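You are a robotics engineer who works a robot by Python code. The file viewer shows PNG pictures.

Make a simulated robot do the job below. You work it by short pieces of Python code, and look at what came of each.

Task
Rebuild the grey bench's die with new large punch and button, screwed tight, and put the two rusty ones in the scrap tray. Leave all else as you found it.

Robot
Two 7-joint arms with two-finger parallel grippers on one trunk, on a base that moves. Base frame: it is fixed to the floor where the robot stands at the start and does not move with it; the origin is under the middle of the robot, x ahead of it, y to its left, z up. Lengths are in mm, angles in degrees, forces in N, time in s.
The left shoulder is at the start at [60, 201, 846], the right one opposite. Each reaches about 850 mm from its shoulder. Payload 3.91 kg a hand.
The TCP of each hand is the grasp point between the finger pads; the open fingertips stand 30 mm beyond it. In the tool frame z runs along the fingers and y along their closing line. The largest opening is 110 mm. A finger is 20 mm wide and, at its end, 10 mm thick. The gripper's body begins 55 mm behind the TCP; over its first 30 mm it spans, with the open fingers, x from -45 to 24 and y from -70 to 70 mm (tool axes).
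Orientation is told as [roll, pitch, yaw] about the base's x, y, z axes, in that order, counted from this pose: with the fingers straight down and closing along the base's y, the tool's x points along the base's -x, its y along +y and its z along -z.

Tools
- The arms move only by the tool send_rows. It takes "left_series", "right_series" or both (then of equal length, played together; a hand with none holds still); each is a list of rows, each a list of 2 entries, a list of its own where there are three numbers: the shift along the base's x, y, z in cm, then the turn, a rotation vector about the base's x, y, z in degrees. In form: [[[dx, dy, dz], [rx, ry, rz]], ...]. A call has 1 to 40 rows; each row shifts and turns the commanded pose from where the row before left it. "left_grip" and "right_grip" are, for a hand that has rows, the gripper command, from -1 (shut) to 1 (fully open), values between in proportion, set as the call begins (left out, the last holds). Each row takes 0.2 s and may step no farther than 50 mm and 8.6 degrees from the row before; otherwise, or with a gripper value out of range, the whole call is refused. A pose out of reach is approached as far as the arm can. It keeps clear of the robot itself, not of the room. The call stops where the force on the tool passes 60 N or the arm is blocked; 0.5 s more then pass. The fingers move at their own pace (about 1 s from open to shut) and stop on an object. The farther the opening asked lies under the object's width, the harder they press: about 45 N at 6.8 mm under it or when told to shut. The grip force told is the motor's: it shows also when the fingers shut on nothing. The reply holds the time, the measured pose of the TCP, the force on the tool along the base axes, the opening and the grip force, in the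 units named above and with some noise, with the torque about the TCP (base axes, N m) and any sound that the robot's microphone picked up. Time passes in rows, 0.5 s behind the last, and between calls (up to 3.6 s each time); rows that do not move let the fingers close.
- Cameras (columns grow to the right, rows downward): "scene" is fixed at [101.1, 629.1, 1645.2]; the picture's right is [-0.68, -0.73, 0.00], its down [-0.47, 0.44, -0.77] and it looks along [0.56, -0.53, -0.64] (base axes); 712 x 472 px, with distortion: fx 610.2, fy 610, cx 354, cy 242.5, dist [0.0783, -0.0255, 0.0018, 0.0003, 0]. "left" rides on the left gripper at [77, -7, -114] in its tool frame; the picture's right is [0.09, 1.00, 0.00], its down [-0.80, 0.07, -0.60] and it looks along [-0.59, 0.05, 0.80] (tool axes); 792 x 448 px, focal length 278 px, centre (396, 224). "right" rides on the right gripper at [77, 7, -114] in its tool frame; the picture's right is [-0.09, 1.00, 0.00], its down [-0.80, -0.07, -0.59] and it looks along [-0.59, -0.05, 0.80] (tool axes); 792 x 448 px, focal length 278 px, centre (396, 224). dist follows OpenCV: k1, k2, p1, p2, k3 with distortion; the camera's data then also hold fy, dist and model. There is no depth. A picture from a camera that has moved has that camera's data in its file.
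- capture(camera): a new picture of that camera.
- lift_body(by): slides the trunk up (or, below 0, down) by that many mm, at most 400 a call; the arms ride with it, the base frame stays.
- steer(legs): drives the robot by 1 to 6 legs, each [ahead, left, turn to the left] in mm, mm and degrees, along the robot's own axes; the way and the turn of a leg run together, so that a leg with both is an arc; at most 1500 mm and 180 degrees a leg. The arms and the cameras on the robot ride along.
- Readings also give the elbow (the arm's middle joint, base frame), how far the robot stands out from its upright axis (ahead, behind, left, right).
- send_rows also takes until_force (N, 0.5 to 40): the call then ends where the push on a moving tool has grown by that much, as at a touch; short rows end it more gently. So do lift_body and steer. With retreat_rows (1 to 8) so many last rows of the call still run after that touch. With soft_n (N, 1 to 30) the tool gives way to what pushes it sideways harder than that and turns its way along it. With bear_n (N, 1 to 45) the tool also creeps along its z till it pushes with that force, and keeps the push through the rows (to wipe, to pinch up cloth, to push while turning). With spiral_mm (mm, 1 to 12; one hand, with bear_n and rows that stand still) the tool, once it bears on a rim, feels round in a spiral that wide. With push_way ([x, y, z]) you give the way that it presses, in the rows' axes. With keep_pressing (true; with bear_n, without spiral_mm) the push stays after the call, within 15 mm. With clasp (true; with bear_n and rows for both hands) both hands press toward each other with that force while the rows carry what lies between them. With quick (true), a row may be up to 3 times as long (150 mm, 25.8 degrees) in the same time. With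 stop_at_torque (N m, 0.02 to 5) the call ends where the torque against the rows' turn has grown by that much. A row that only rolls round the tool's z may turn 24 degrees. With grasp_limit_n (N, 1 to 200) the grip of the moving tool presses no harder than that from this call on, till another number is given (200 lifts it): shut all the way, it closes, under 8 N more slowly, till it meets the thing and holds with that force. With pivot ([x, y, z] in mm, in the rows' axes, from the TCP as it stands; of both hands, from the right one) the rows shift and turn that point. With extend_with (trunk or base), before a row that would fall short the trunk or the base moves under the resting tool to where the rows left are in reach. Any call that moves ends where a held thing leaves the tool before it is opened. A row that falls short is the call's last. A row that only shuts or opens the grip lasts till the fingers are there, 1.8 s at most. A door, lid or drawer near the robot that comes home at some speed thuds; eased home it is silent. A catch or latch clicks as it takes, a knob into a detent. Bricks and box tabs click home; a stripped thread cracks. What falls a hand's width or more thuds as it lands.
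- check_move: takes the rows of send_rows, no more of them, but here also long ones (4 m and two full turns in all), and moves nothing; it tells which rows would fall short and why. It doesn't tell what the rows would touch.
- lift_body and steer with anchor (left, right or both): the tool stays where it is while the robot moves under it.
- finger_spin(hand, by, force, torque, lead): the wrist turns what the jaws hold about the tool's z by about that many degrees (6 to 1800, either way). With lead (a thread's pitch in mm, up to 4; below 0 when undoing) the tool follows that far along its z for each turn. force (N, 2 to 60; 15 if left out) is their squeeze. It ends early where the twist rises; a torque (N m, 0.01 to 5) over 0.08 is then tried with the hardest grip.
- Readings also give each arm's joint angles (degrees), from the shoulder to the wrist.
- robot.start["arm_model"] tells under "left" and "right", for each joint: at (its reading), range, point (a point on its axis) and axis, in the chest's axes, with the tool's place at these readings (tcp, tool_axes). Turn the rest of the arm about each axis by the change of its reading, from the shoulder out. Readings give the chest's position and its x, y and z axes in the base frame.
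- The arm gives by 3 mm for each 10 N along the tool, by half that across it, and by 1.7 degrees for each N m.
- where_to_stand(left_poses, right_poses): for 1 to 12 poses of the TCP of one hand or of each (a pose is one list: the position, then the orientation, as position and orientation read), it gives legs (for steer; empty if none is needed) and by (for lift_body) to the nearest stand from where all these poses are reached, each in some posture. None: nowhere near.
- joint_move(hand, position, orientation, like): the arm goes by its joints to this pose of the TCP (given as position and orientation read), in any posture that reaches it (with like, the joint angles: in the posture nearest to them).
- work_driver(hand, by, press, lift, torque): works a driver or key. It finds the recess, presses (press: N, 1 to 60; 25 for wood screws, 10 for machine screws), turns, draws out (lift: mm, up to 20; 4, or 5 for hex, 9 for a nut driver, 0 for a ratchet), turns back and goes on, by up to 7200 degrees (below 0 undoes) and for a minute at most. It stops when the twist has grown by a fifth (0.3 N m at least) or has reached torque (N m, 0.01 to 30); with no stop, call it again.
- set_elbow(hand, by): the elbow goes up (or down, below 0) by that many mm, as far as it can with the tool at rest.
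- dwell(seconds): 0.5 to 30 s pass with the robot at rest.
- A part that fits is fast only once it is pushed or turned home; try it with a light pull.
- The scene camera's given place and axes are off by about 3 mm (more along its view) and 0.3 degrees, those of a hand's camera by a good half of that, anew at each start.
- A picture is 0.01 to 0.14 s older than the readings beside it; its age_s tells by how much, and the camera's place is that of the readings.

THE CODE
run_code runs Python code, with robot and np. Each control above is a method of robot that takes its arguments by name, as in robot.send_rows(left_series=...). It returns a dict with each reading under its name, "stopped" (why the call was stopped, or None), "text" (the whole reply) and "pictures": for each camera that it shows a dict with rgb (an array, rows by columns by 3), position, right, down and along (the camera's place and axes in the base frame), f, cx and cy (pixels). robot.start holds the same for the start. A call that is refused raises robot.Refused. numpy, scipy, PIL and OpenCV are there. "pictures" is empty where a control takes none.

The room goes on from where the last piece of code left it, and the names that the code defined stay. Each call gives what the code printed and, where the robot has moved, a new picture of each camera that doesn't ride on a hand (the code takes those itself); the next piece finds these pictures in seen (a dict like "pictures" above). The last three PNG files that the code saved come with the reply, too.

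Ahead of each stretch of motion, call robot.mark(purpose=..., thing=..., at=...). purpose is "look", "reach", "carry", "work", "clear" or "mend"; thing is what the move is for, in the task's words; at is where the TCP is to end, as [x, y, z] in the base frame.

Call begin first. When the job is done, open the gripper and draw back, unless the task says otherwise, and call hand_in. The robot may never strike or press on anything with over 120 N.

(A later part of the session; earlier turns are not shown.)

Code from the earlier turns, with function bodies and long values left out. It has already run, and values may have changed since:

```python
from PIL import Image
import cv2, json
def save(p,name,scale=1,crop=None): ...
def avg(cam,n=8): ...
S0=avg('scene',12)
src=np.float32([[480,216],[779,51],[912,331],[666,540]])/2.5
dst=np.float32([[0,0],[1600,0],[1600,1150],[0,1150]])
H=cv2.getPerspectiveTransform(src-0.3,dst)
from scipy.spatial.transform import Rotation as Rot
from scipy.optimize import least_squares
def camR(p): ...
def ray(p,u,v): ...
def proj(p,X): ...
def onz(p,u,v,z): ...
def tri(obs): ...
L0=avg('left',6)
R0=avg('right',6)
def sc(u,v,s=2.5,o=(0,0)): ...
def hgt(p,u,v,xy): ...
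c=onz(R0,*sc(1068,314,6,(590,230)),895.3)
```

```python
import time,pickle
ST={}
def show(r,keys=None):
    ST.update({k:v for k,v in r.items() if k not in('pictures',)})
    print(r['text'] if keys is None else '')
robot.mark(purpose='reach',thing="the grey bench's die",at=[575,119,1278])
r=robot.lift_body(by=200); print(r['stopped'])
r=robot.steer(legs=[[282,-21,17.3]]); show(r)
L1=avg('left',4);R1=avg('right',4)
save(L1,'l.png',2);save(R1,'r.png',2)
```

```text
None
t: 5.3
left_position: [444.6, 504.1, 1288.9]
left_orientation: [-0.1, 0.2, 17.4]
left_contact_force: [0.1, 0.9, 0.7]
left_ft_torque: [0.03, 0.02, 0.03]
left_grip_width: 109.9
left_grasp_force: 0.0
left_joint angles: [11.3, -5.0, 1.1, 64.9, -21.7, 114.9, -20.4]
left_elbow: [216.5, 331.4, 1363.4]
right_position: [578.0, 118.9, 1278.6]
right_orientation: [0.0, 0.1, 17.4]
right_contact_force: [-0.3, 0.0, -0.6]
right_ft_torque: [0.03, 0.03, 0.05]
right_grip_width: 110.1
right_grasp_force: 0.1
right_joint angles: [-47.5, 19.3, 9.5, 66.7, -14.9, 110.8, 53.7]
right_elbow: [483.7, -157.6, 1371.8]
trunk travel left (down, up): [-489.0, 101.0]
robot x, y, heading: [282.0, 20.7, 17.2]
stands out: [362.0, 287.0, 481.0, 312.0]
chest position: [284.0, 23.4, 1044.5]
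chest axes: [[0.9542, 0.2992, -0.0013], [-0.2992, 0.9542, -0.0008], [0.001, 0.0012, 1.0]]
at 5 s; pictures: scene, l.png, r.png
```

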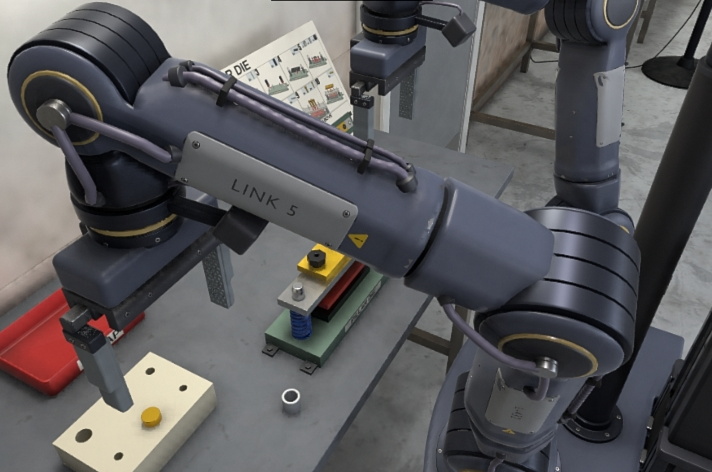

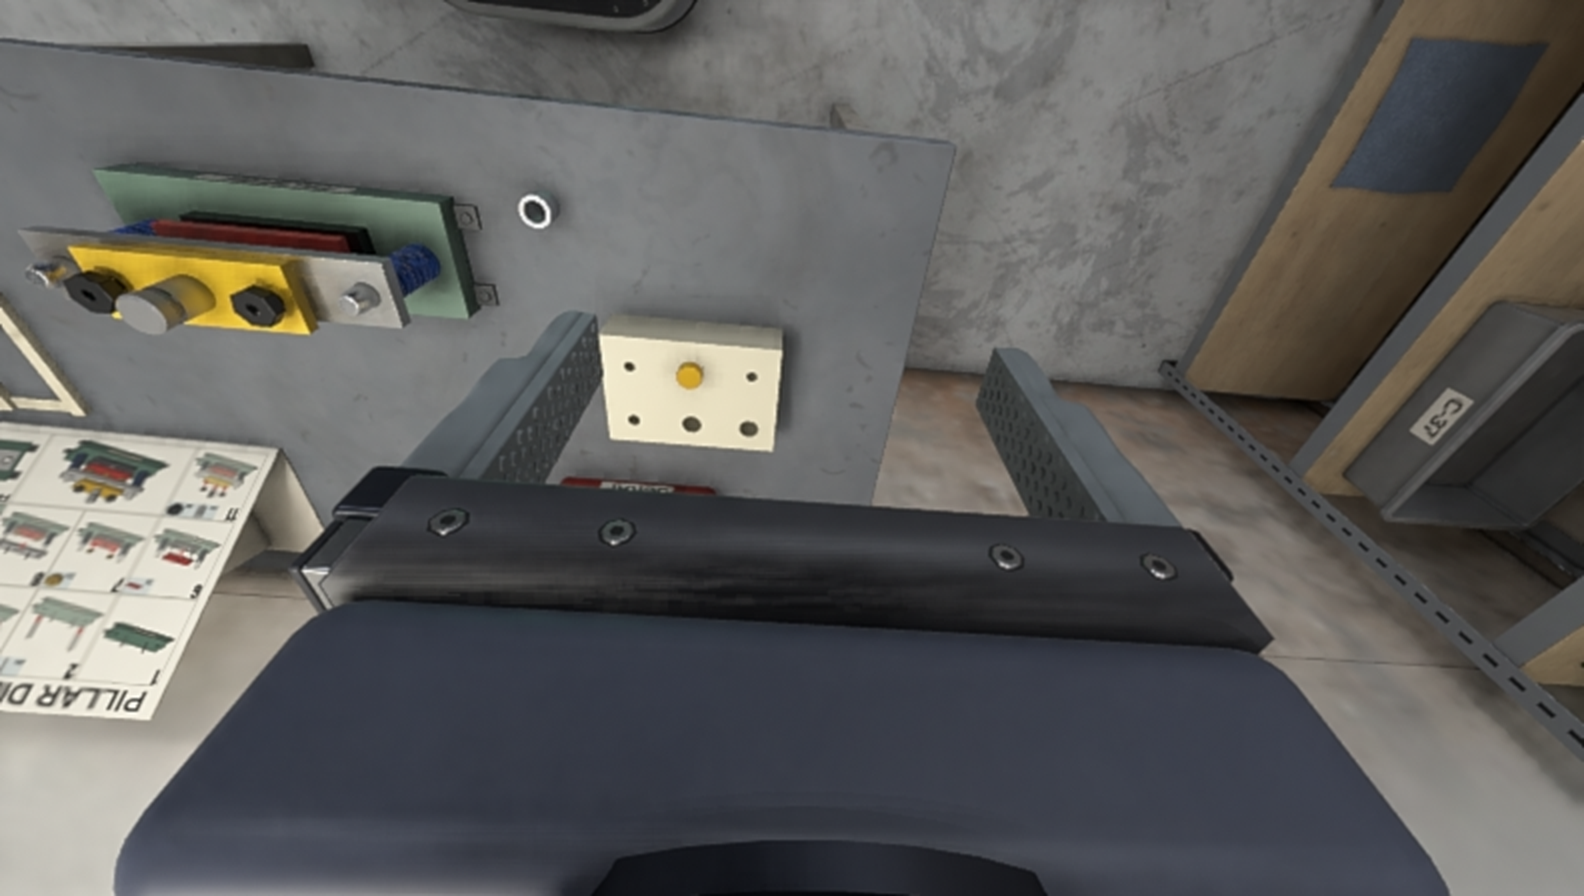

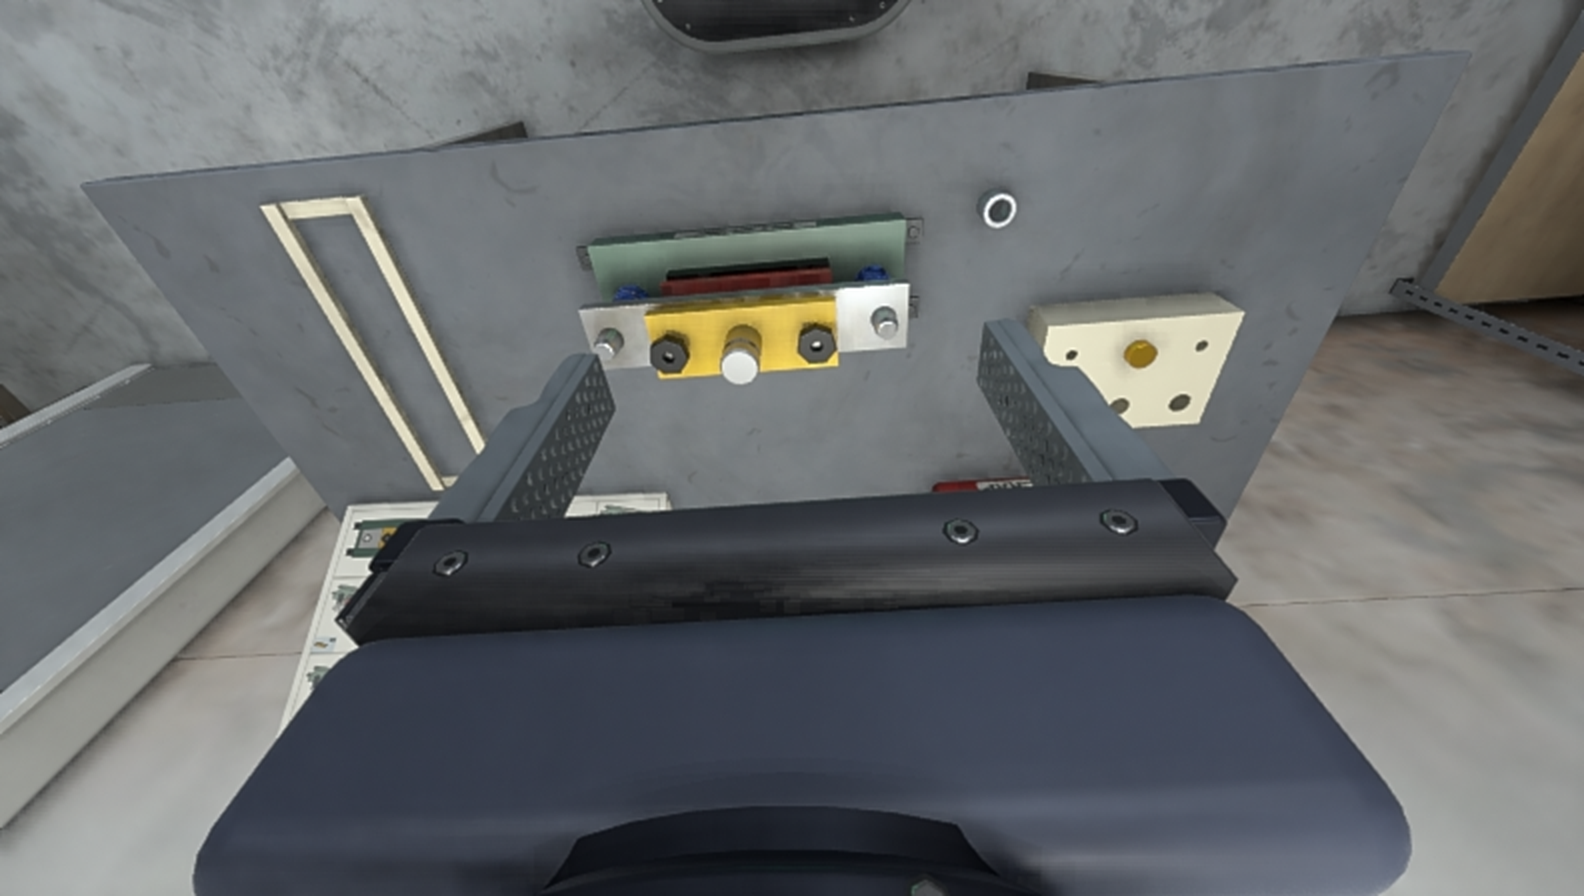

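```python
L1=avg('left',10);R1=avg('right',10)
save(L1,'a.png',6,(0,70,290,180))
save(R1,'b.png',7,(280,85,520,200))
im=Image.fromarray(L1['rgb']).crop((0,200,170,370)).rotate(180).resize((1360,1360),Image.LANCZOS); im.save('c.png')
```

```text
at 5 s; pictures: a.png, b.png, c.png
```

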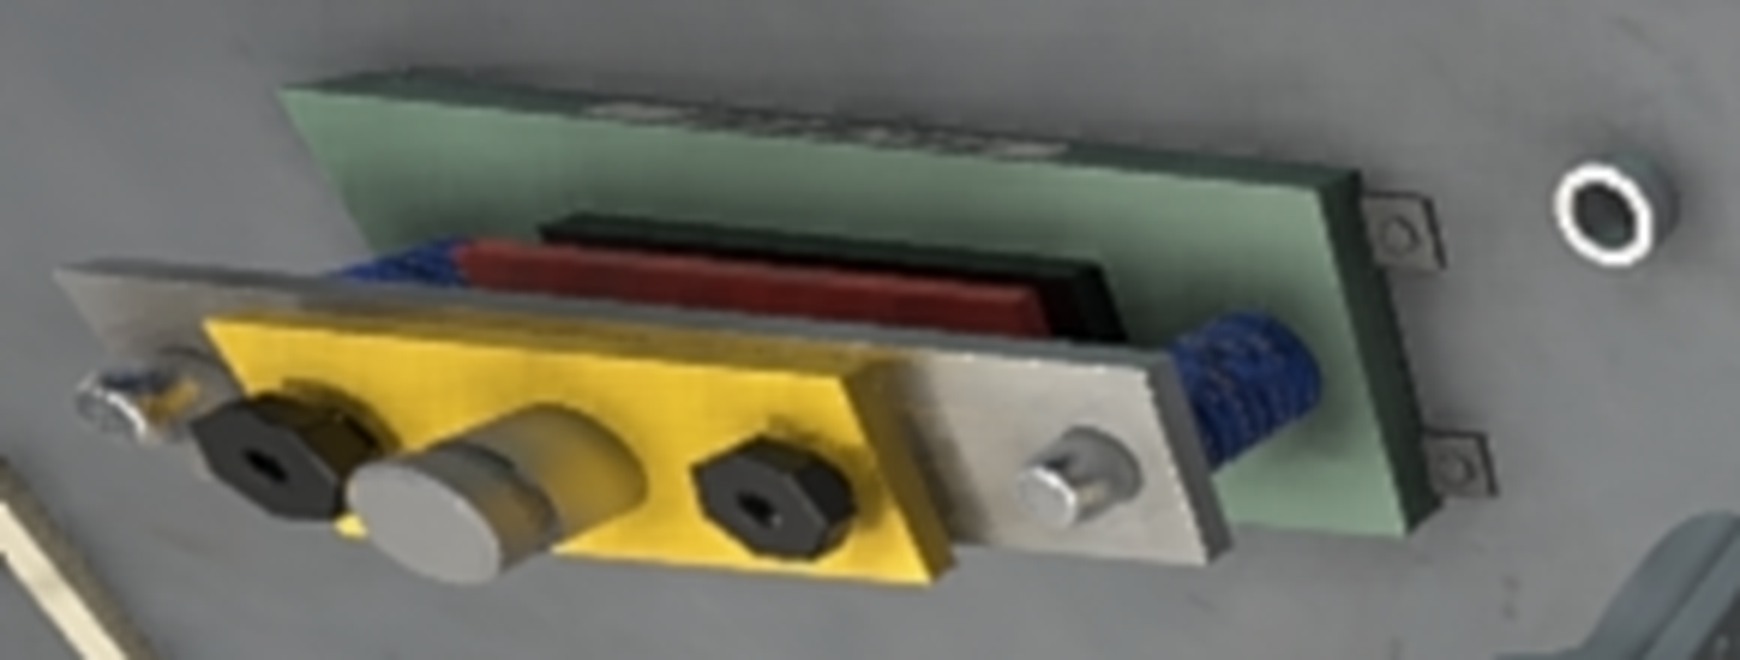

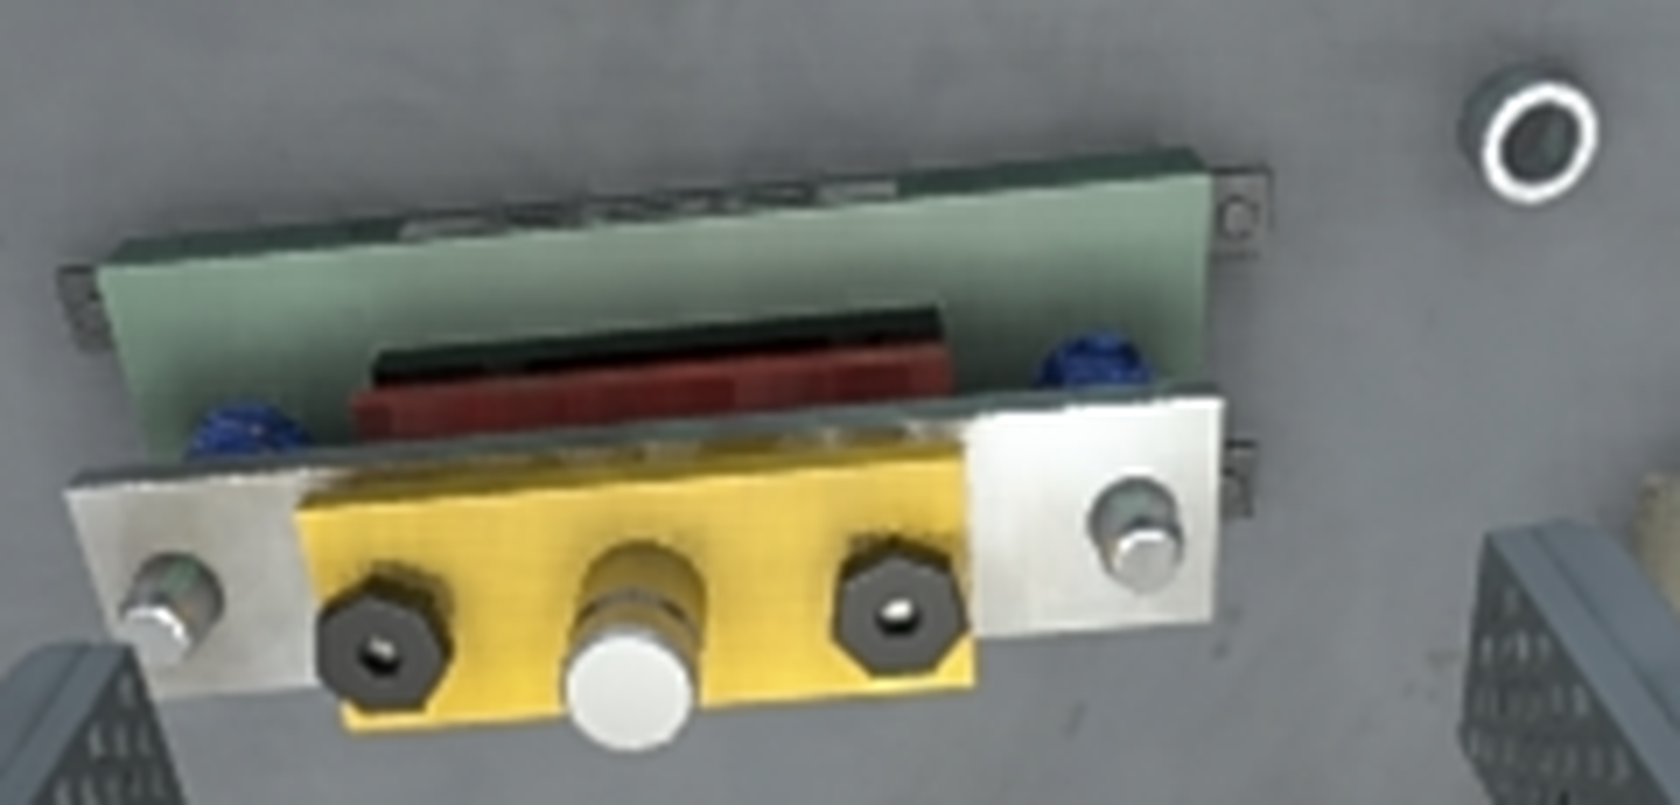

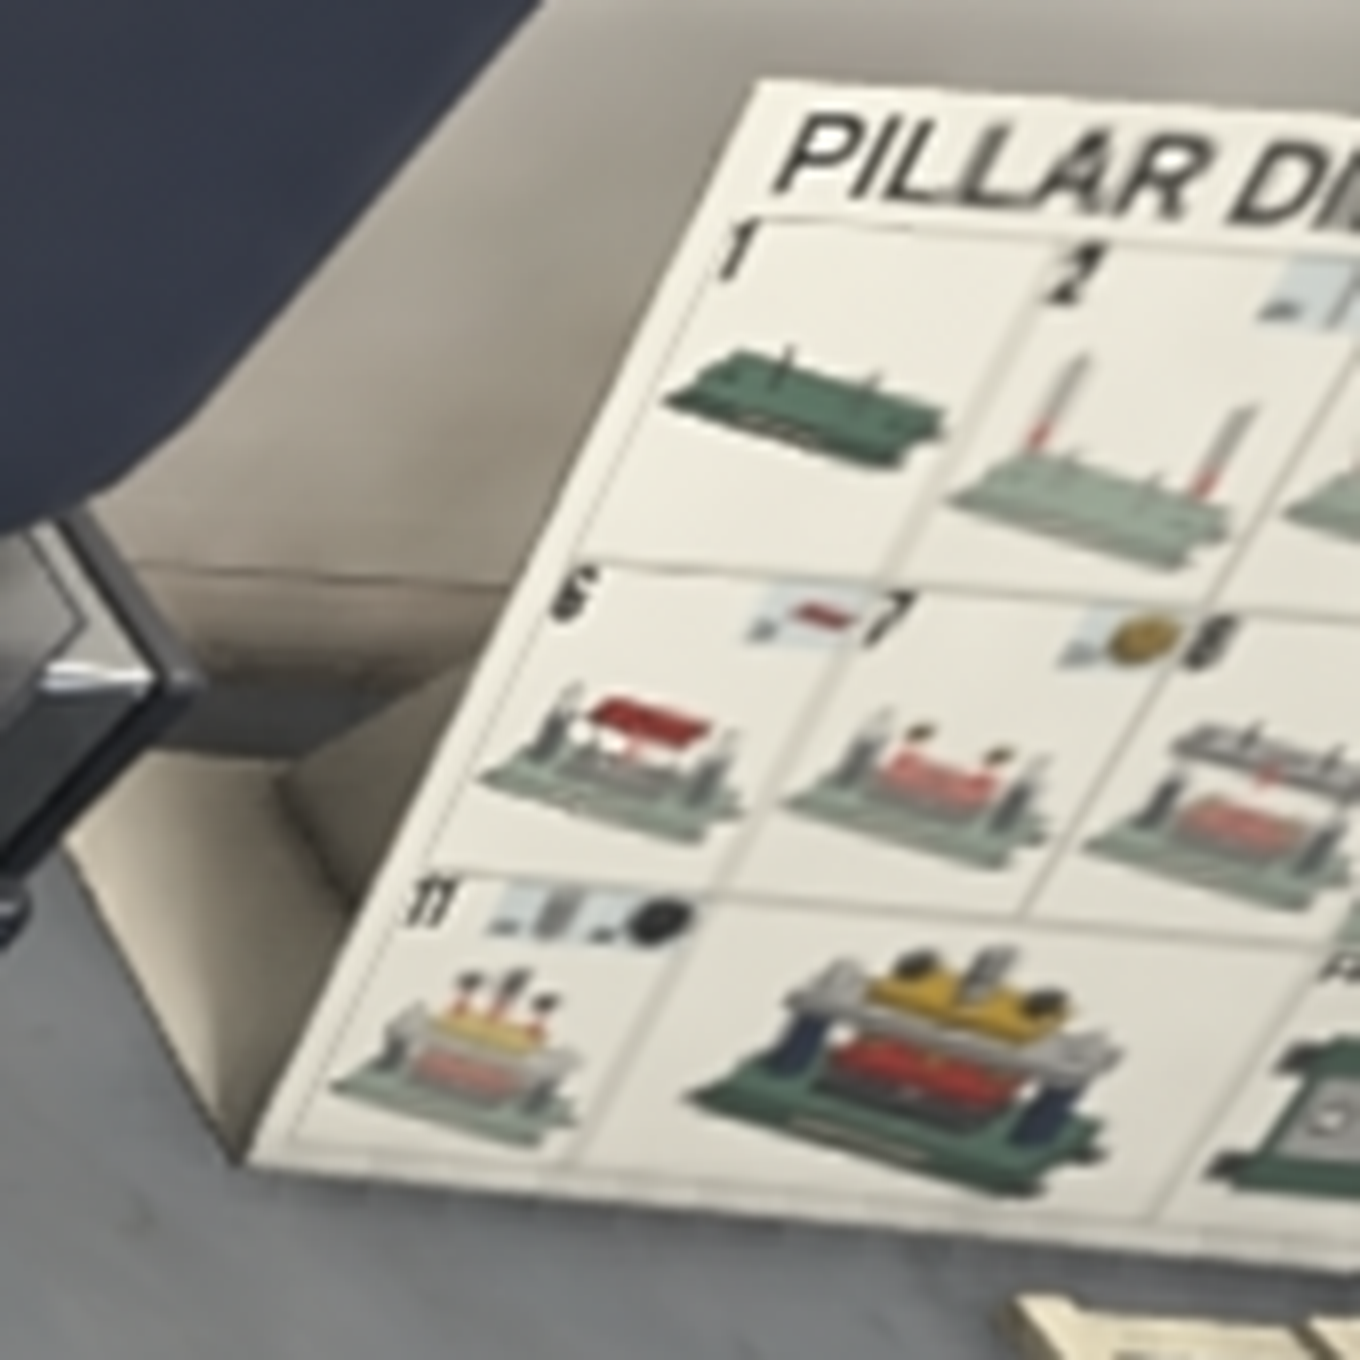

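```python
def sL(u,v): return (L1,u/6+0,v/6+70)
def sR(u,v): return (R1,u/7+280,v/7+85)
def sS(u,v): return (S0,*sc(u,v,8,(250,190)))
pts={
'baseFL':[sL(1315,190),sR(1211,174),sS(562,1338)],
'baseFR':[sL(279,89),sR(98,267),sS(1197,518)],
'baseBL':[sL(1406,535),sS(120,1142)],
'holdFL':[sL(1143,367),sR(1224,398),sS(457,970)],
'holdFR':[sL(53,271),sR(65,491),sS(1089,230)],
'holdBL':[sL(1205,564),sR(1213,620),sS(220,873)],
'yelFL':[sL(839,376),sR(963,452),sS(613,692)],
'yelFR':[sL(203,319),sR(295,512),sS(968,289)],
'yelBL':[sL(930,584),sR(975,685),sS(378,599)],
'knobL':[sL(759,507),sR(898,614),sS(533,520)],
'knobR':[sL(264,462),sR(381,655),sS(818,217)],
'shank':[sL(424,521),sR(629,691),sS(676,274)],
'pilL':[sL(1046,497),sR(1146,559),sS(381,762)],
'pilR':[sL(105,408),sR(152,637),sS(938,160)],
'redFL':[sL(1022,292),sR(950,348),sS(615,922)],
'redFR':[sL(452,250),sR(352,399),sS(965,515)],
'button':[sL(1604,216),sR(1540,142),(S0,*sc(728,991))],
'boltFL':[sL(1400,235),sR(1238,216),sS(462,1412)],
'punch':[(L1,689/2,376/2),(R1,1141/2,355/2),(S0,*sc(378,1037))],
'benchL':[(L1,955/2,146/2),(R1,1472/2,52/2)],
}
X={}
for k,o in pts.items():
    X[k],e=tri(o); print(k,X[k],e, tri(o[:2])[0])
save(R1,'a.png',10,(250,150,350,250)); save(R1,'b.png',10,(470,140,570,240))
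```

```text
baseFL [606.8 227.4 871. ] [3.9, 1.7, 2.4] [605.8 226.6 871.4]
baseFR [691.1 -48.8 873.8] [4.0, 1.3, 3.6] [690.1 -50.4 873.3]
baseBL [699.2 267.  886.6] [2.8, 2.8] [699.2 267.  886.6]
holdFL [635.5 225.9 954.9] [4.1, 2.0, 2.4] [634.3 224.9 956. ]
holdFR [714.8 -32.1 957.6] [4.2, 1.4, 3.8] [713.2 -33.2 958.4]
holdBL [689.5 242.  954.6] [3.9, 1.7, 2.8] [687.6 240.7 957.5]
yelFL [653.4 167.6 979. ] [3.7, 0.8, 3.5] [651.8 166.5 979.7]
yelFR [697.1  25.1 981. ] [4.4, 1.6, 3.8] [695.3  24.1 982.3]
yelBL [707.5 184.7 979.9] [3.7, 1.1, 3.0] [705.6 183.7 981.6]
knobL [685.2 160.  999.7] [3.8, 0.6, 3.9] [ 683.2  158.8 1000.6]
knobR [ 718.    49.8 1001.8] [4.5, 1.1, 4.5] [ 715.6   48.7 1003.1]
shank [ 702.4  104.7 1024.1] [4.9, 1.3, 4.4] [ 700.   103.4 1025.6]
pilL [668.7 214.8 979.4] [3.9, 0.7, 3.5] [667.  213.6 980. ]
pilR [735.4  -5.2 980.7] [5.8, 1.9, 5.5] [732.5  -6.4 982.8]
redFL [652.5 168.9 912.3] [5.5, 1.1, 5.2] [651.1 167.4 909.8]
redFR [696.3  25.4 915.4] [3.5, 0.9, 3.7] [694.7  24.2 916.1]
button [582.2 307.4 867.7] [3.6, 1.8, 2.1] [581.3 306.5 868.3]
boltFL [620.  243.3 849.8] [4.2, 1.6, 2.9] [618.7 242.2 850.9]
punch [671.  484.  903.5] [3.4, 1.5, 1.9] [670.1 483.4 903.5]
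benchL [390.5 640.2 838.3] [3.2, 3.2] [390.5 640.2 838.3]
at 5 s; pictures: a.png, b.png
```

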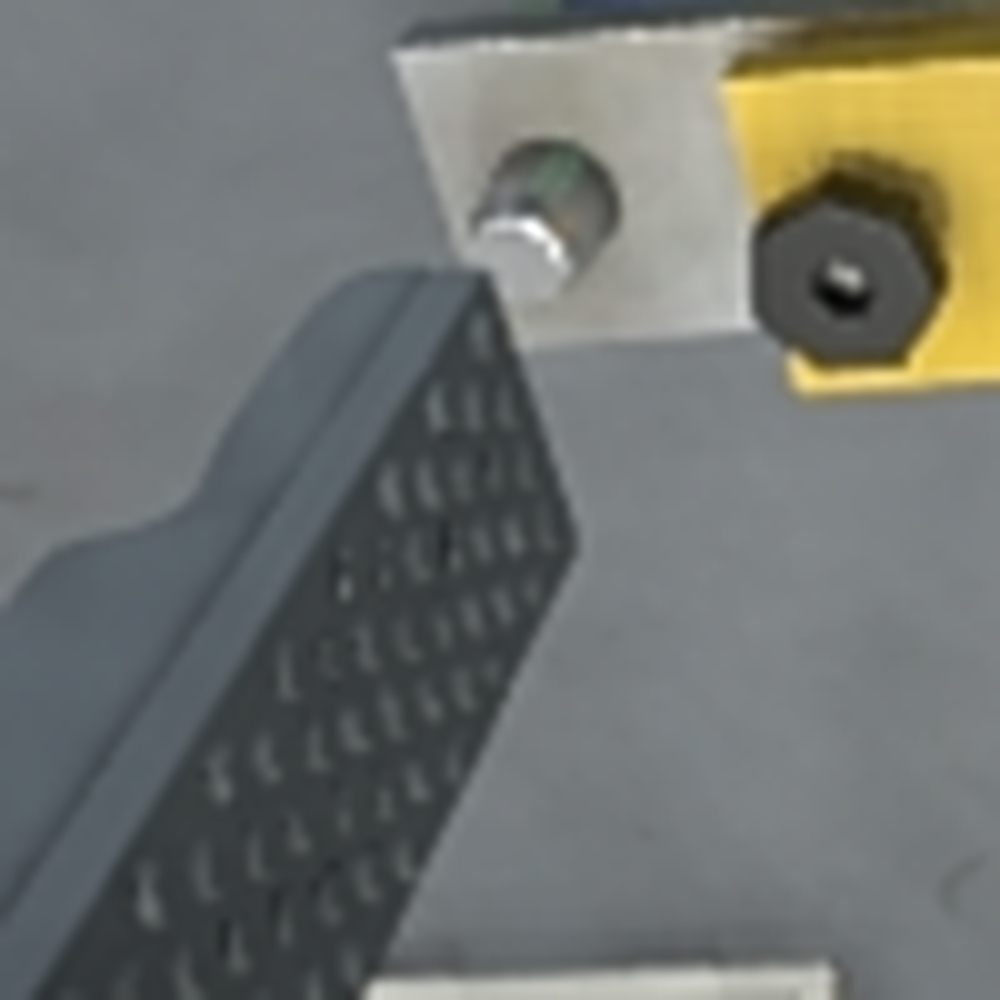

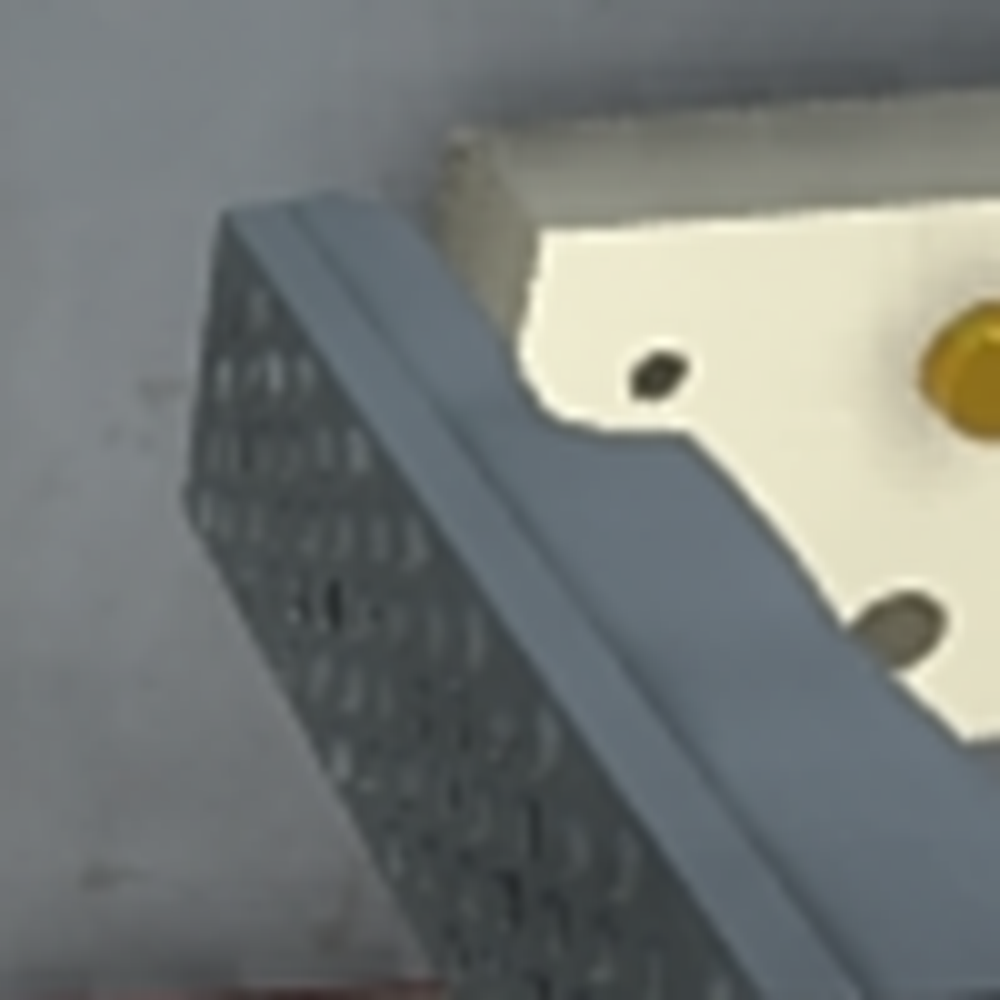

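```python
R00=np.diag([-1.,1,-1])
def Rtool(o): return Rot.from_euler('xyz',o,degrees=True).as_matrix()@R00
def snap(cam,n=8):
    ims=[];pos=[];Rs=[];tp=[];tR=[];w=[]
    for i in range(n):
        r=robot.capture(camera=cam); p=r['pictures'][cam]
        ims.append(p['rgb'].astype(np.float32)); pos.append(p['position']); Rs.append(camR(p))
        if cam!='scene' and cam+'_position' in r:
            tp.append(r[cam+'_position']); tR.append(Rtool(r[cam+'_orientation'])); w.append(r[cam+'_grip_width'])
    q=dict(p); q['flt']=np.mean(ims,0); q['rgb']=np.clip(q['flt']+0.5,0,255).astype(np.uint8)
    q['position']=np.mean(pos,0); Rm=Rot.from_matrix(Rs).mean().as_matrix(); q['right'],q['down'],q['along']=Rm
    q['cam']=cam; q['posall']=np.array(pos); q['Rall']=Rs
    if tp: q['tp']=np.mean(tp,0); q['tR']=Rot.from_matrix(tR).mean().as_matrix(); q['w']=np.mean(w)
    return q
r=robot.capture(camera='right'); print(r.keys()); print(r['text'])
L1=snap('left',12);R1=snap('right',12)
np.set_printoptions(precision=2)
for q in (L1,R1):
    print(q['posall'].std(0), np.degrees((Rot.from_matrix(q['Rall'])*Rot.from_matrix(camR(q)).inv()).as_rotvec()).std(0))
    if 'tp' in q: print(q['tR'].T@(q['position']-q['tp']), (camR(q)@q['tR'])*100)
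save(L1,'a.png',10,(250,140,350,240)); save(L1,'b.png',10,(470,150,570,250))
```

```text
dict_keys(['stopped', 'text', 'taken', 'pictures'])
taken
[0. 0. 0.] [0. 0. 0.]
[0. 0. 0.] [0. 0. 0.]
at 5 s; pictures: a.png, b.png
```

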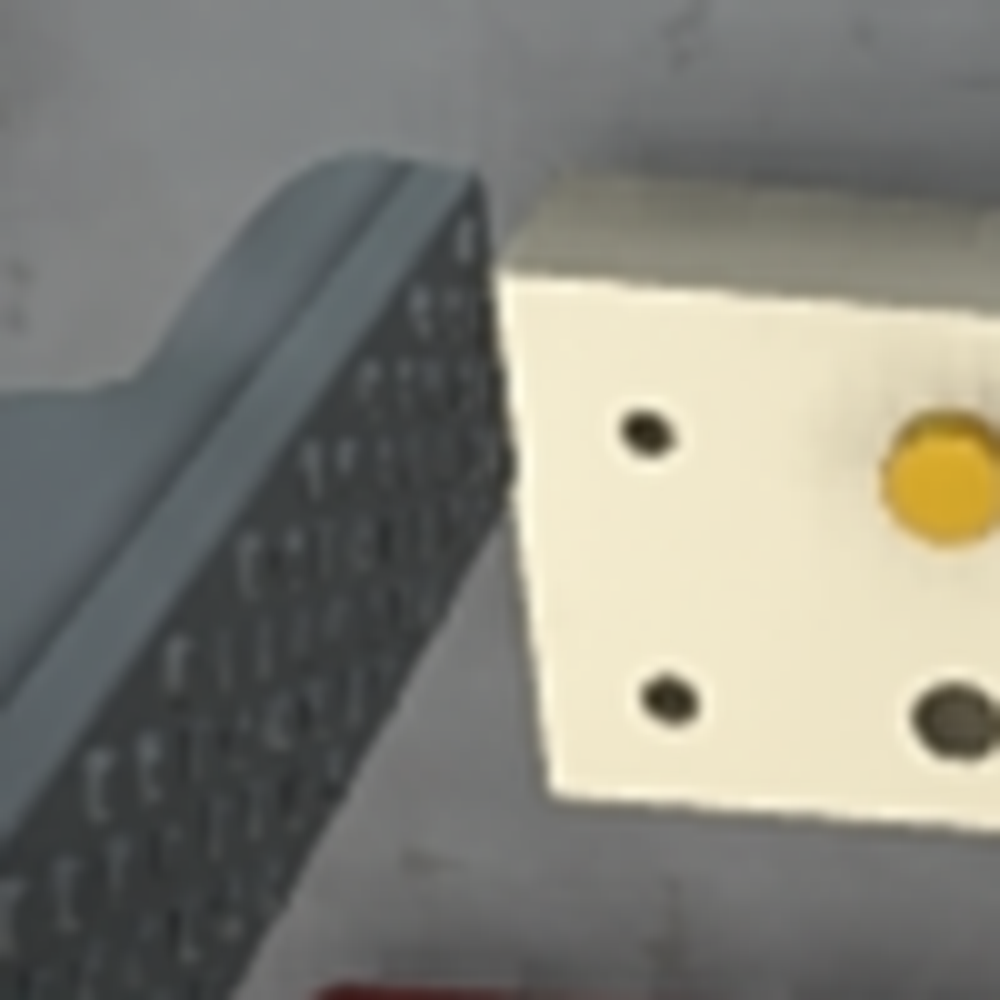

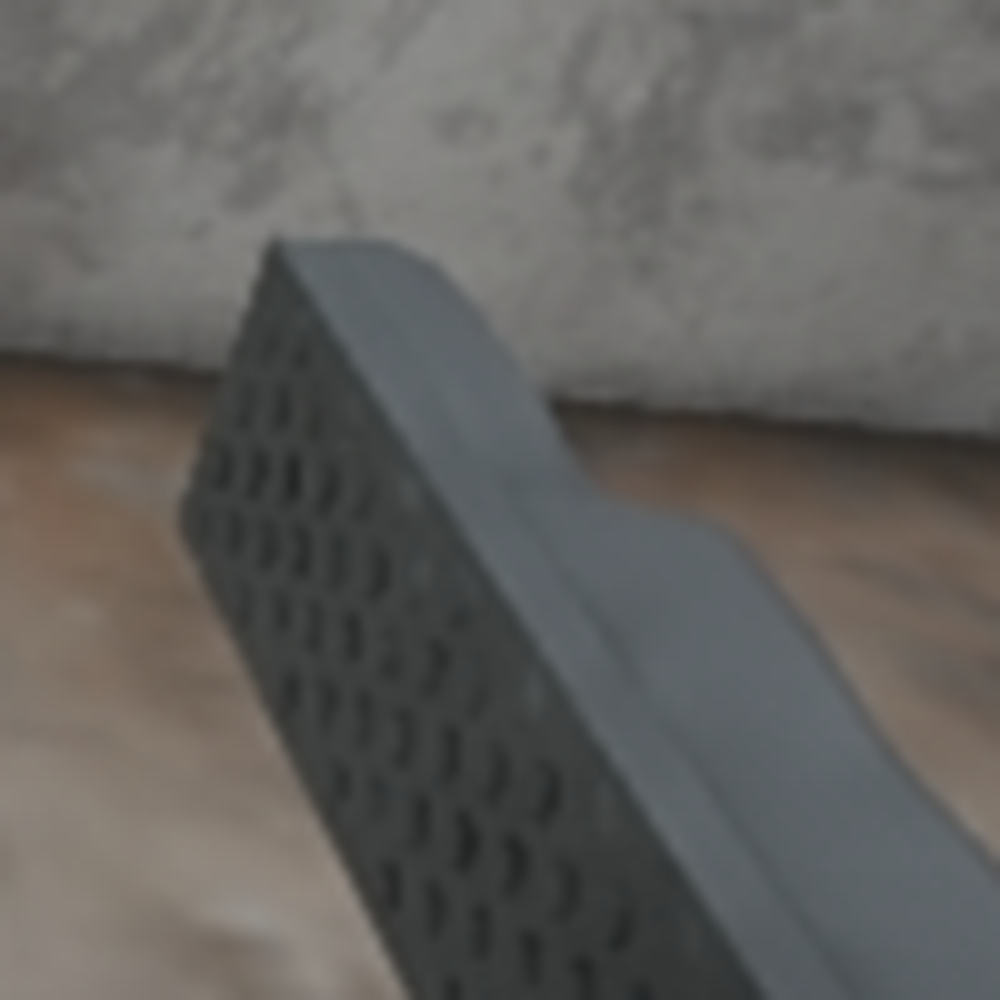

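```python
MD={'left':[],'right':[]}
def addmount(h,st,p):
    tR=Rtool(st[h+'_orientation']); MD[h].append((tR.T@(np.array(p['position'])-np.array(st[h+'_position'])),camR(p)@tR))
for h,p0,p1 in (('left',L0,L1),('right',R0,R1)):
    addmount(h,robot.start,p0); addmount(h,ST,p1)
    for m in MD[h]: print(h,m[0],(m[1]*100).ravel())
def mount(h):
    return np.mean([m[0] for m in MD[h]],0),Rot.from_matrix([m[1] for m in MD[h]]).mean().as_matrix()
padobs={'right':{(10,-55):(250+48.7,150+27.3),(-10,-55):(250+58.0,150+54.5),(10,55):(470+22.3,140+21.3),(-10,55):(470+18.5,140+50.5)},
        'left':{(10,-55):(250+47.8,140+16.8),(-10,-55):(250+51.7,140+48.0),(10,55):(470+27.5,150+23.8),(-10,55):(470+18.0,150+52.0)}}
for h in ('left','right'):
    t,R=mount(h); p=dict(position=t,right=R[0],down=R[1],along=R[2],f=277.7,cx=396,cy=224)
    for (x,y),uv in padobs[h].items():
        print(h,x,y,proj(p,[x,y,30])[0],uv, onz(p,*uv,30))
```

```text
left [  77.9    -7.4  -114.45] [  8.8   99.61  -0.13 -80.1    7.   -59.46 -59.22   5.33  80.4 ]
left [  78.69   -6.26 -113.22] [  8.86  99.61   0.04 -80.01   7.14 -59.56 -59.33   5.24  80.33]
right [  76.8    6.6 -114.5] [ -8.56  99.63  -0.14 -80.11  -6.97 -59.45 -59.24  -4.98  80.41]
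right [  77.42    4.71 -113.87] [ -8.83  99.61   0.03 -80.09  -7.08 -59.47 -59.23  -5.27  80.4 ]
left 10 -55 [298.2  161.91] (297.8, 156.8) [ 13.01 -54.86  30.  ]
left -10 -55 [302.24 193.25] (301.7, 188.0) [ -6.43 -54.92  30.  ]
left 10 55 [492.72 177.73] (497.5, 173.8) [12.66 56.98 30.  ]
left -10 55 [483.16 206.9 ] (488.0, 202.0) [-6.26 56.96 30.  ]
right 10 -55 [300.39 175.54] (298.7, 177.3) [  8.99 -56.29  30.  ]
right -10 -55 [309.86 204.97] (308.0, 204.5) [ -9.57 -56.04  30.  ]
right 10 55 [495.57 159.74] (492.3, 161.3) [ 9.23 53.31 30.  ]
right -10 55 [491.35 191.32] (488.5, 190.5) [-9.29 53.25 30.  ]
at 5 s; pictures: none, as the robot has not moved
```

```python
def nominal(h):
    s=-1 if h=='left' else 1
    Rz=Rot.from_euler('z',5*s,degrees=True).as_matrix(); a=np.radians(36.48)
    t=Rz@np.array([77.6,0,-114.4])
    R=np.array([[0,1,0],[-np.cos(a),0,-np.sin(a)],[-np.sin(a),0,np.cos(a)]])@Rz.T
    return t,R
def toolof(p):
    t,R=nominal(p['cam']); tR=camR(p).T@R; return np.array(p['position'])-tR@t,tR
S0['cam']='scene';L0['cam']='left';R0['cam']='right'
def eul(tR): return Rot.from_matrix(tR@R00).as_euler('xyz',degrees=True)
for p in (L0,R0,L1,R1):
    t,R=toolof(p); print(t,eul(R))
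CAL={'left':np.zeros(6),'right':np.zeros(6),'scene':np.zeros(6)}
def cor(p,cal=None):
    d=(cal or CAL)[p['cam']]; R=camR(p); q=dict(p)
    q['position']=np.array(p['position'])+R.T@d[:3]
    q['right'],q['down'],q['along']=Rot.from_rotvec(np.radians(d[3:])).as_matrix()@R
    return q
OBS=[]
for k,o in pts.items():
    if k in('benchL',): continue
    for p,u,v in o:
        pp={id(S0):S0}.get(id(p)) or (L1 if p['position'][1]>400 else R1)
        OBS.append((pp,k,u,v,0.35))
for k,s_,r0,l1,r1 in [('h1',(458,970),(387,517),(250+64.8,140+43.3),(470+65.8,140+37.3)),('h2',(296,1140),(900,413),(752/2,377/2),(1202/2,346/2)),('h3',(209,1088),(834,544),(749/2,429/2),(1180/2,402/2)),('h4',(296,1003),(590,591),(250+95.8,140+72),None),('rc',(533,958),(291,477),(250+50,140+27.3),(470+54,140+23))]:
    OBS.append((S0,k,*sc(*s_),0.4)); OBS.append((R0,k,r0[0]/6+590,r0[1]/6+230,0.4)); OBS.append((L1,k,*l1,0.4))
    if r1: OBS.append((R1,k,*r1,0.4))
def toolcam(h):
    t,R=nominal(h); return dict(position=t,right=R[0],down=R[1],along=R[2],f=277.7,cx=396,cy=224,cam=h)
KNOWN=[]  # (name, axis-vector, value, sigma)
def BA(verbose=True):
    names=sorted({o[1] for o in OBS}); idx={n:i for i,n in enumerate(names)}
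    X0=np.array([X[n] if n in X else tri([(cor(o[0]),o[2],o[3]) for o in OBS if o[1]==n])[0] for n in names])
    x0=np.r_[CAL['left'],CAL['right'],CAL['scene'],9.5,30,0,X0.ravel()]
    views={}
    for o in OBS: views.setdefault(id(o[0]),[]).append(o)
    def f(x):
        cal={'left':x[:6],'right':x[6:12],'scene':x[12:18]}; a,zt,dw=x[18:21]; P_=x[21:].reshape(-1,3); res=[]
        for os_ in views.values():
            q=cor(os_[0][0],cal); uv=proj(q,P_[[idx[o[1]] for o in os_]])
            res.append(((uv-np.array([o[2:4] for o in os_]))/np.array([o[4] for o in os_])[:,None]).ravel())
        for h in('left','right'):
            q=cor(toolcam(h),cal)
            for (xx,yy),uv in padobs[h].items(): res.append((proj(q,[np.sign(xx)*a,np.sign(yy)*(55+dw),zt])[0]-uv)/0.35)
            res.append(cal[h]/np.r_[[1.7]*3,[0.2]*3])
        res.append(cal['scene']/np.r_[3,3,5,[0.3]*3]); res.append([(a-9.7)/0.7,(zt-30)/0.7,dw/0.3])
        for n,a_,val,sg in KNOWN: res.append([(P_[idx[n]]@np.array(a_)-val)/sg])
        return np.concatenate(res)
    s=least_squares(f,x0,loss='soft_l1'); x=s.x
    CAL['left'],CAL['right'],CAL['scene']=x[:6],x[6:12],x[12:18]
    for n in names: X[n]=x[21:].reshape(-1,3)[idx[n]]
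    if verbose:
        print(CAL,x[18:21],'rms',np.sqrt(np.mean(s.fun**2)))
        for n in names: print(n,X[n],[np.round(proj(cor(o[0]),X[n])[0]-o[2:4],1).tolist() for o in OBS if o[1]==n])
BA()
```

```text
[ 297.09  410.07 1088.46] [-0.03  0.1   0.05]
[ 309.92    1.92 1078.09] [ 0.08 -0.    0.09]
[ 443.24  504.28 1287.82] [-0.12  0.12 17.48]
[ 578.54  116.79 1278.08] [-0.02  0.09 17.34]
{'left': array([-0.33,  1.13,  4.15,  0.  ,  0.24,  0.08]), 'right': array([ 0.22,  1.2 , -0.54, -0.42, -0.05, -0.1 ]), 'scene': array([ 0.85,  1.74,  0.54, -0.14, -0.27, -0.29])} [ 9.37 29.98  0.05] rms 0.8675666351013215
baseBL [713.49 255.56 867.6 ] [[-0.0, -0.0], [-0.0, 0.0]]
baseFL [604.49 226.95 875.01] [[-0.0, -0.1], [-0.1, -0.1], [-0.2, -0.1]]
baseFR [688.24 -48.59 876.55] [[-0.1, -0.4], [-0.0, 0.3], [-0.3, 0.1]]
boltFL [617.38 242.75 854.3 ] [[0.3, 0.0], [-0.0, 0.0], [0.2, -0.2]]
button [580.05 306.49 872.  ] [[0.1, -0.2], [-0.1, -0.1], [-0.2, -0.2]]
h1 [685.79 422.6  898.19] [[-0.0, -0.0], [-0.0, 0.0], [-0.0, -0.1], [0.1, 0.1]]
h2 [649.5  541.48 898.42] [[-0.1, -0.2], [-0.1, -0.0], [0.0, 0.0], [0.1, -0.3]]
h3 [711.34 560.38 898.43] [[0.0, 0.1], [-0.2, 0.1], [-0.0, -0.0], [0.2, 0.1]]
h4 [729.75 501.   898.46] [[0.2, 0.1], [-0.0, 0.1], [0.1, 0.2]]
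holdBL [686.42 241.17 958.79] [[0.2, -0.1], [-0.1, -0.3], [-0.1, -0.9]]
holdFL [633.04 225.35 958.  ] [[-0.0, 0.1], [-0.1, -0.7], [-0.3, -0.1]]
holdFR [711.97 -31.95 960.04] [[0.0, -0.2], [-0.0, -0.0], [-0.2, -0.2]]
knobL [ 682.76  159.66 1002.11] [[-0.1, -0.0], [0.1, 0.5], [0.2, 0.4]]
knobR [ 715.05   49.71 1004.2 ] [[0.0, 0.1], [0.1, 0.1], [0.3, 0.1]]
pilL [666.24 214.26 982.11] [[-0.2, 0.1], [0.1, 0.2], [0.2, 0.5]]
pilR [731.49  -5.07 984.16] [[0.2, 0.5], [0.0, -0.5], [1.0, -0.5]]
punch [668.04 481.19 908.84] [[-0.2, 0.4], [0.1, 0.1], [0.2, 0.3]]
rc [662.97 386.37 898.09] [[-0.3, -0.1], [-0.1, -0.4], [-1.0, -0.1], [0.5, 0.1]]
redFL [650.13 168.42 913.56] [[-0.2, 0.6], [0.1, 0.2], [0.9, 2.1]]
redFR [693.42  25.38 918.16] [[-0.0, -0.7], [0.0, 0.6], [-0.1, 0.0]]
shank [ 699.77  104.39 1026.52] [[0.0, 0.7], [0.0, -0.2], [0.3, 0.0]]
yelBL [704.54 184.29 982.92] [[-0.0, -0.2], [-0.0, -0.0], [-0.2, -0.0]]
yelFL [651.09 167.34 981.5 ] [[-0.1, -0.1], [0.0, 0.3], [0.0, 0.2]]
yelFR [694.32  25.12 983.56] [[0.1, 0.0], [-0.0, -0.3], [-0.1, -0.2]]
at 5 s; pictures: none, as the robot has not moved
```

```python
q=cor(toolcam('right'))
for uv in [(470+37,140+19.5),(470+52,140+36),(470+57,140+42.5),(470+69,140+43.3),(470+96,140+74),(1160/2,478/2)]:
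    o,r=ray(q,*uv); print(o+r*(9.4-o[0])/r[0])
DY=16.5; D0=np.array([699.0,104.7])
U=np.array([np.cos(np.radians(DY)),np.sin(np.radians(DY)),0]); V=np.array([-U[1],U[0],0])
def W(a,b,z): return np.r_[D0,0]+a*U+b*V+np.array([0,0,z])
def Dk(p): d=np.array(p)-np.r_[D0,0]; return np.array([d@U,d@V,p[2]])
def Ry(yaw,roll=0,pitch=0): return Rtool([roll,pitch,yaw])
def pose(h):
    p=robot.capture(camera=h)['pictures'][h]; p['cam']=h; return toolof(p)
def plan(start,wps,v=38.,w=7.5,acc=14.,blend=60.,vend=None):
    """start=(pos,R); wps=list of (pos,R or None). rows along a corner-rounded path with eased speed"""
    Ps=[np.array(start[0],float)]+[np.array(x[0],float) for x in wps]
    n=len(Ps); pts_=[Ps[0]]; par=[0.]
    for i in range(1,n-1):
        a=Ps[i-1]-Ps[i]; b=Ps[i+1]-Ps[i]; la,lb=np.linalg.norm(a),np.linalg.norm(b)
        bl=wps[i-1][2] if len(wps[i-1])>2 else blend
        ra=min(bl,la*(0.5 if i>1 else 0.9)); rb=min(bl,lb*(0.5 if i<n-2 else 0.9))
        A=Ps[i]+a/max(la,1e-9)*ra; B=Ps[i]+b/max(lb,1e-9)*rb
        p0=i-ra/max(la,1e-9); p1=i+rb/max(lb,1e-9)
        for t in np.linspace(0,1,21):
            pts_.append((1-t)**2*A+2*t*(1-t)*Ps[i]+t*t*B); par.append((1-t)**2*p0+2*t*(1-t)*i+t*t*p1)
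    pts_.append(Ps[-1]); par.append(n-1.)
    par=np.maximum.accumulate(np.array(par))+np.arange(len(par))*1e-9
    g=np.linspace(0,par[-1],1500); pp=np.array([np.interp(g,par,np.array(pts_)[:,k]) for k in range(3)]).T
    from scipy.spatial.transform import Slerp
    keys=[0]+[i+1 for i,x in enumerate(wps) if x[1] is not None]; Rs=[start[1]]+[x[1] for x in wps if x[1] is not None]
    if keys[-1]!=n-1: keys.append(n-1); Rs.append(Rs[-1])
    sl=Slerp(keys,Rot.from_matrix(Rs)); gq=np.clip(g,0,n-1); rr=sl(gq)
    ds=np.linalg.norm(np.diff(pp,axis=0),axis=1); da=np.degrees((rr[1:]*rr[:-1].inv()).magnitude())
    s=np.r_[0,np.cumsum(np.maximum(ds,da*v/w)+1e-9)]; L=s[-1]
    vv=np.minimum(v,np.sqrt(2*acc*np.maximum(np.minimum(s,L-s),0)+1e-4))
    tt=np.r_[0,np.cumsum(np.diff(s)/((vv[1:]+vv[:-1])/2))]; N=max(1,int(np.ceil(tt[-1]-0.05)))
    gi=np.interp(np.linspace(0,tt[-1],N+1),tt,g); gi[-1]=g[-1]
    p2=np.array([np.interp(gi,g,pp[:,k]) for k in range(3)]).T; r2=sl(np.clip(gi,0,n-1))
    return [[(np.diff(p2,axis=0)[i]/10).round(4).tolist(),np.degrees((r2[i+1]*r2[i].inv()).as_rotvec()).round(4).tolist()] for i in range(N)]
Z=[[0,0,0],[0,0,0]]
def gv(wd): return float(np.clip(wd/55.-1,-1,1))
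LOG=[]
def rep(r,hs=('left','right')):
    ST.update({k:v for k,v in r.items() if k!='pictures'}); LOG.append({k:v for k,v in r.items() if k!='pictures'})
    std=('t:','left_','right_','trunk travel','robot x','stands out','chest ')
    extra=[l for l in r['text'].split('\n') if not l.startswith(std)]
    print('t',r.get('t'),'stopped:',r['stopped'],extra)
    for h in hs:
        F=np.array(r[h+'_contact_force'])
        print(' ',h,'pos',r[h+'_position'],'die',Dk(r[h+'_position']),'ori',r[h+'_orientation'],'F(die)',np.array([F@U,F@V,F[2]]),'T',r[h+'_ft_torque'],'w',r[h+'_grip_width'],'g',r[h+'_grasp_force'],'\n     j',r[h+'_joint angles'],'elb',r[h+'_elbow'])
def send(rows,grips={},**kw):
    n=max(len(x) for x in rows.values()); a={}
    for h,x in rows.items(): a[h+'_series']=list(x)+[Z]*(n-len(x))
    for h,wd in grips.items(): a[h+'_grip']=gv(wd)
    r=robot.send_rows(**a,**kw); rep(r,list(rows)); return r
def chk(rows):
    n=max(len(x) for x in rows.values())
    r=robot.check_move(**{h+'_series':list(x)+[Z]*(n-len(x)) for h,x in rows.items()}); print(n,'rows:',r['text'])
KR=np.array([715.05,49.7,1003.2])
rows=plan(pose('right'),[(KR+[0,0,65],Ry(60))]); print(np.array(rows).reshape(-1,6)); chk({'right':rows})
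```

```text
[ 9.4  63.32 30.54]
[ 9.4  64.06  9.93]
[ 9.4  63.91  3.05]
[ 9.4  68.84  1.41]
[  9.4   68.73 -24.43]
[  9.4  66.1 -39.8]
[[ 0.34 -0.16 -0.52  0.   -0.    1.05]
 [ 1.01 -0.49 -1.55  0.01 -0.    3.14]
 [ 1.67 -0.82 -2.56  0.01 -0.01  5.21]
 [ 1.91 -0.94 -2.93  0.01 -0.01  5.96]
 [ 1.91 -0.94 -2.93  0.01 -0.01  5.96]
 [ 1.91 -0.94 -2.93  0.01 -0.01  5.96]
 [ 1.91 -0.94 -2.93  0.01 -0.01  5.96]
 [ 1.67 -0.82 -2.56  0.01 -0.01  5.21]
 [ 1.01 -0.49 -1.55  0.01 -0.    3.14]
 [ 0.34 -0.16 -0.52  0.   -0.    1.05]]
10 rows: every row is in reach
at 5 s; pictures: scene
```

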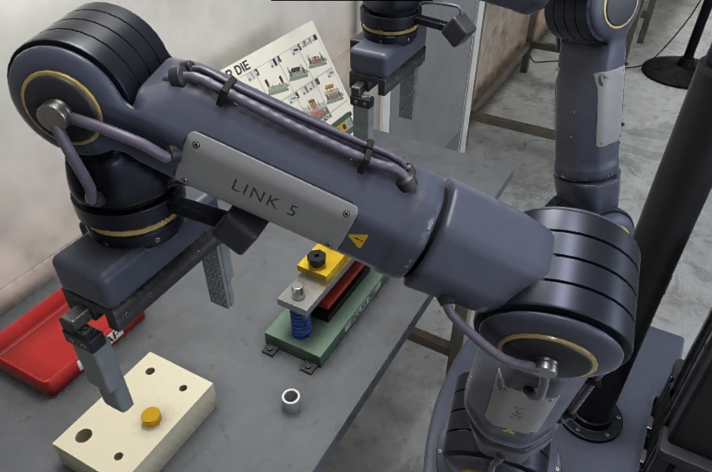

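```python
robot.mark(purpose='reach',thing="the die's right knob",at=(KR+[0,0,17]).tolist())
r=send({'right':rows},{'right':46})
R2=snap('right',8); t,R=toolof(R2); print(t,eul(R))
save(R2,'a.png',2); save(R2,'b.png',5,(300,60,620,260))
```

```text
t 8.3 stopped: None ["right joints allow a turn about the tool's z of: [190.0, -170.0]"]
  right pos [712.1, 50.2, 1070.2] die [  -2.92  -55.98 1070.2 ] ori [0.0, -0.1, 59.8] F(die) [ 0.23 -0.28  0.1 ] T [-0.02, -0.02, -0.01] w 45.7 g 0.0 
     j [-21.1, 20.1, 5.6, 95.5, -20.6, 74.8, -8.6] elb [525.3, -184.8, 1354.1]
[ 715.33   50.1  1070.46] [-0.07 -0.04 59.67]
at 8 s; pictures: scene, a.png, b.png
```

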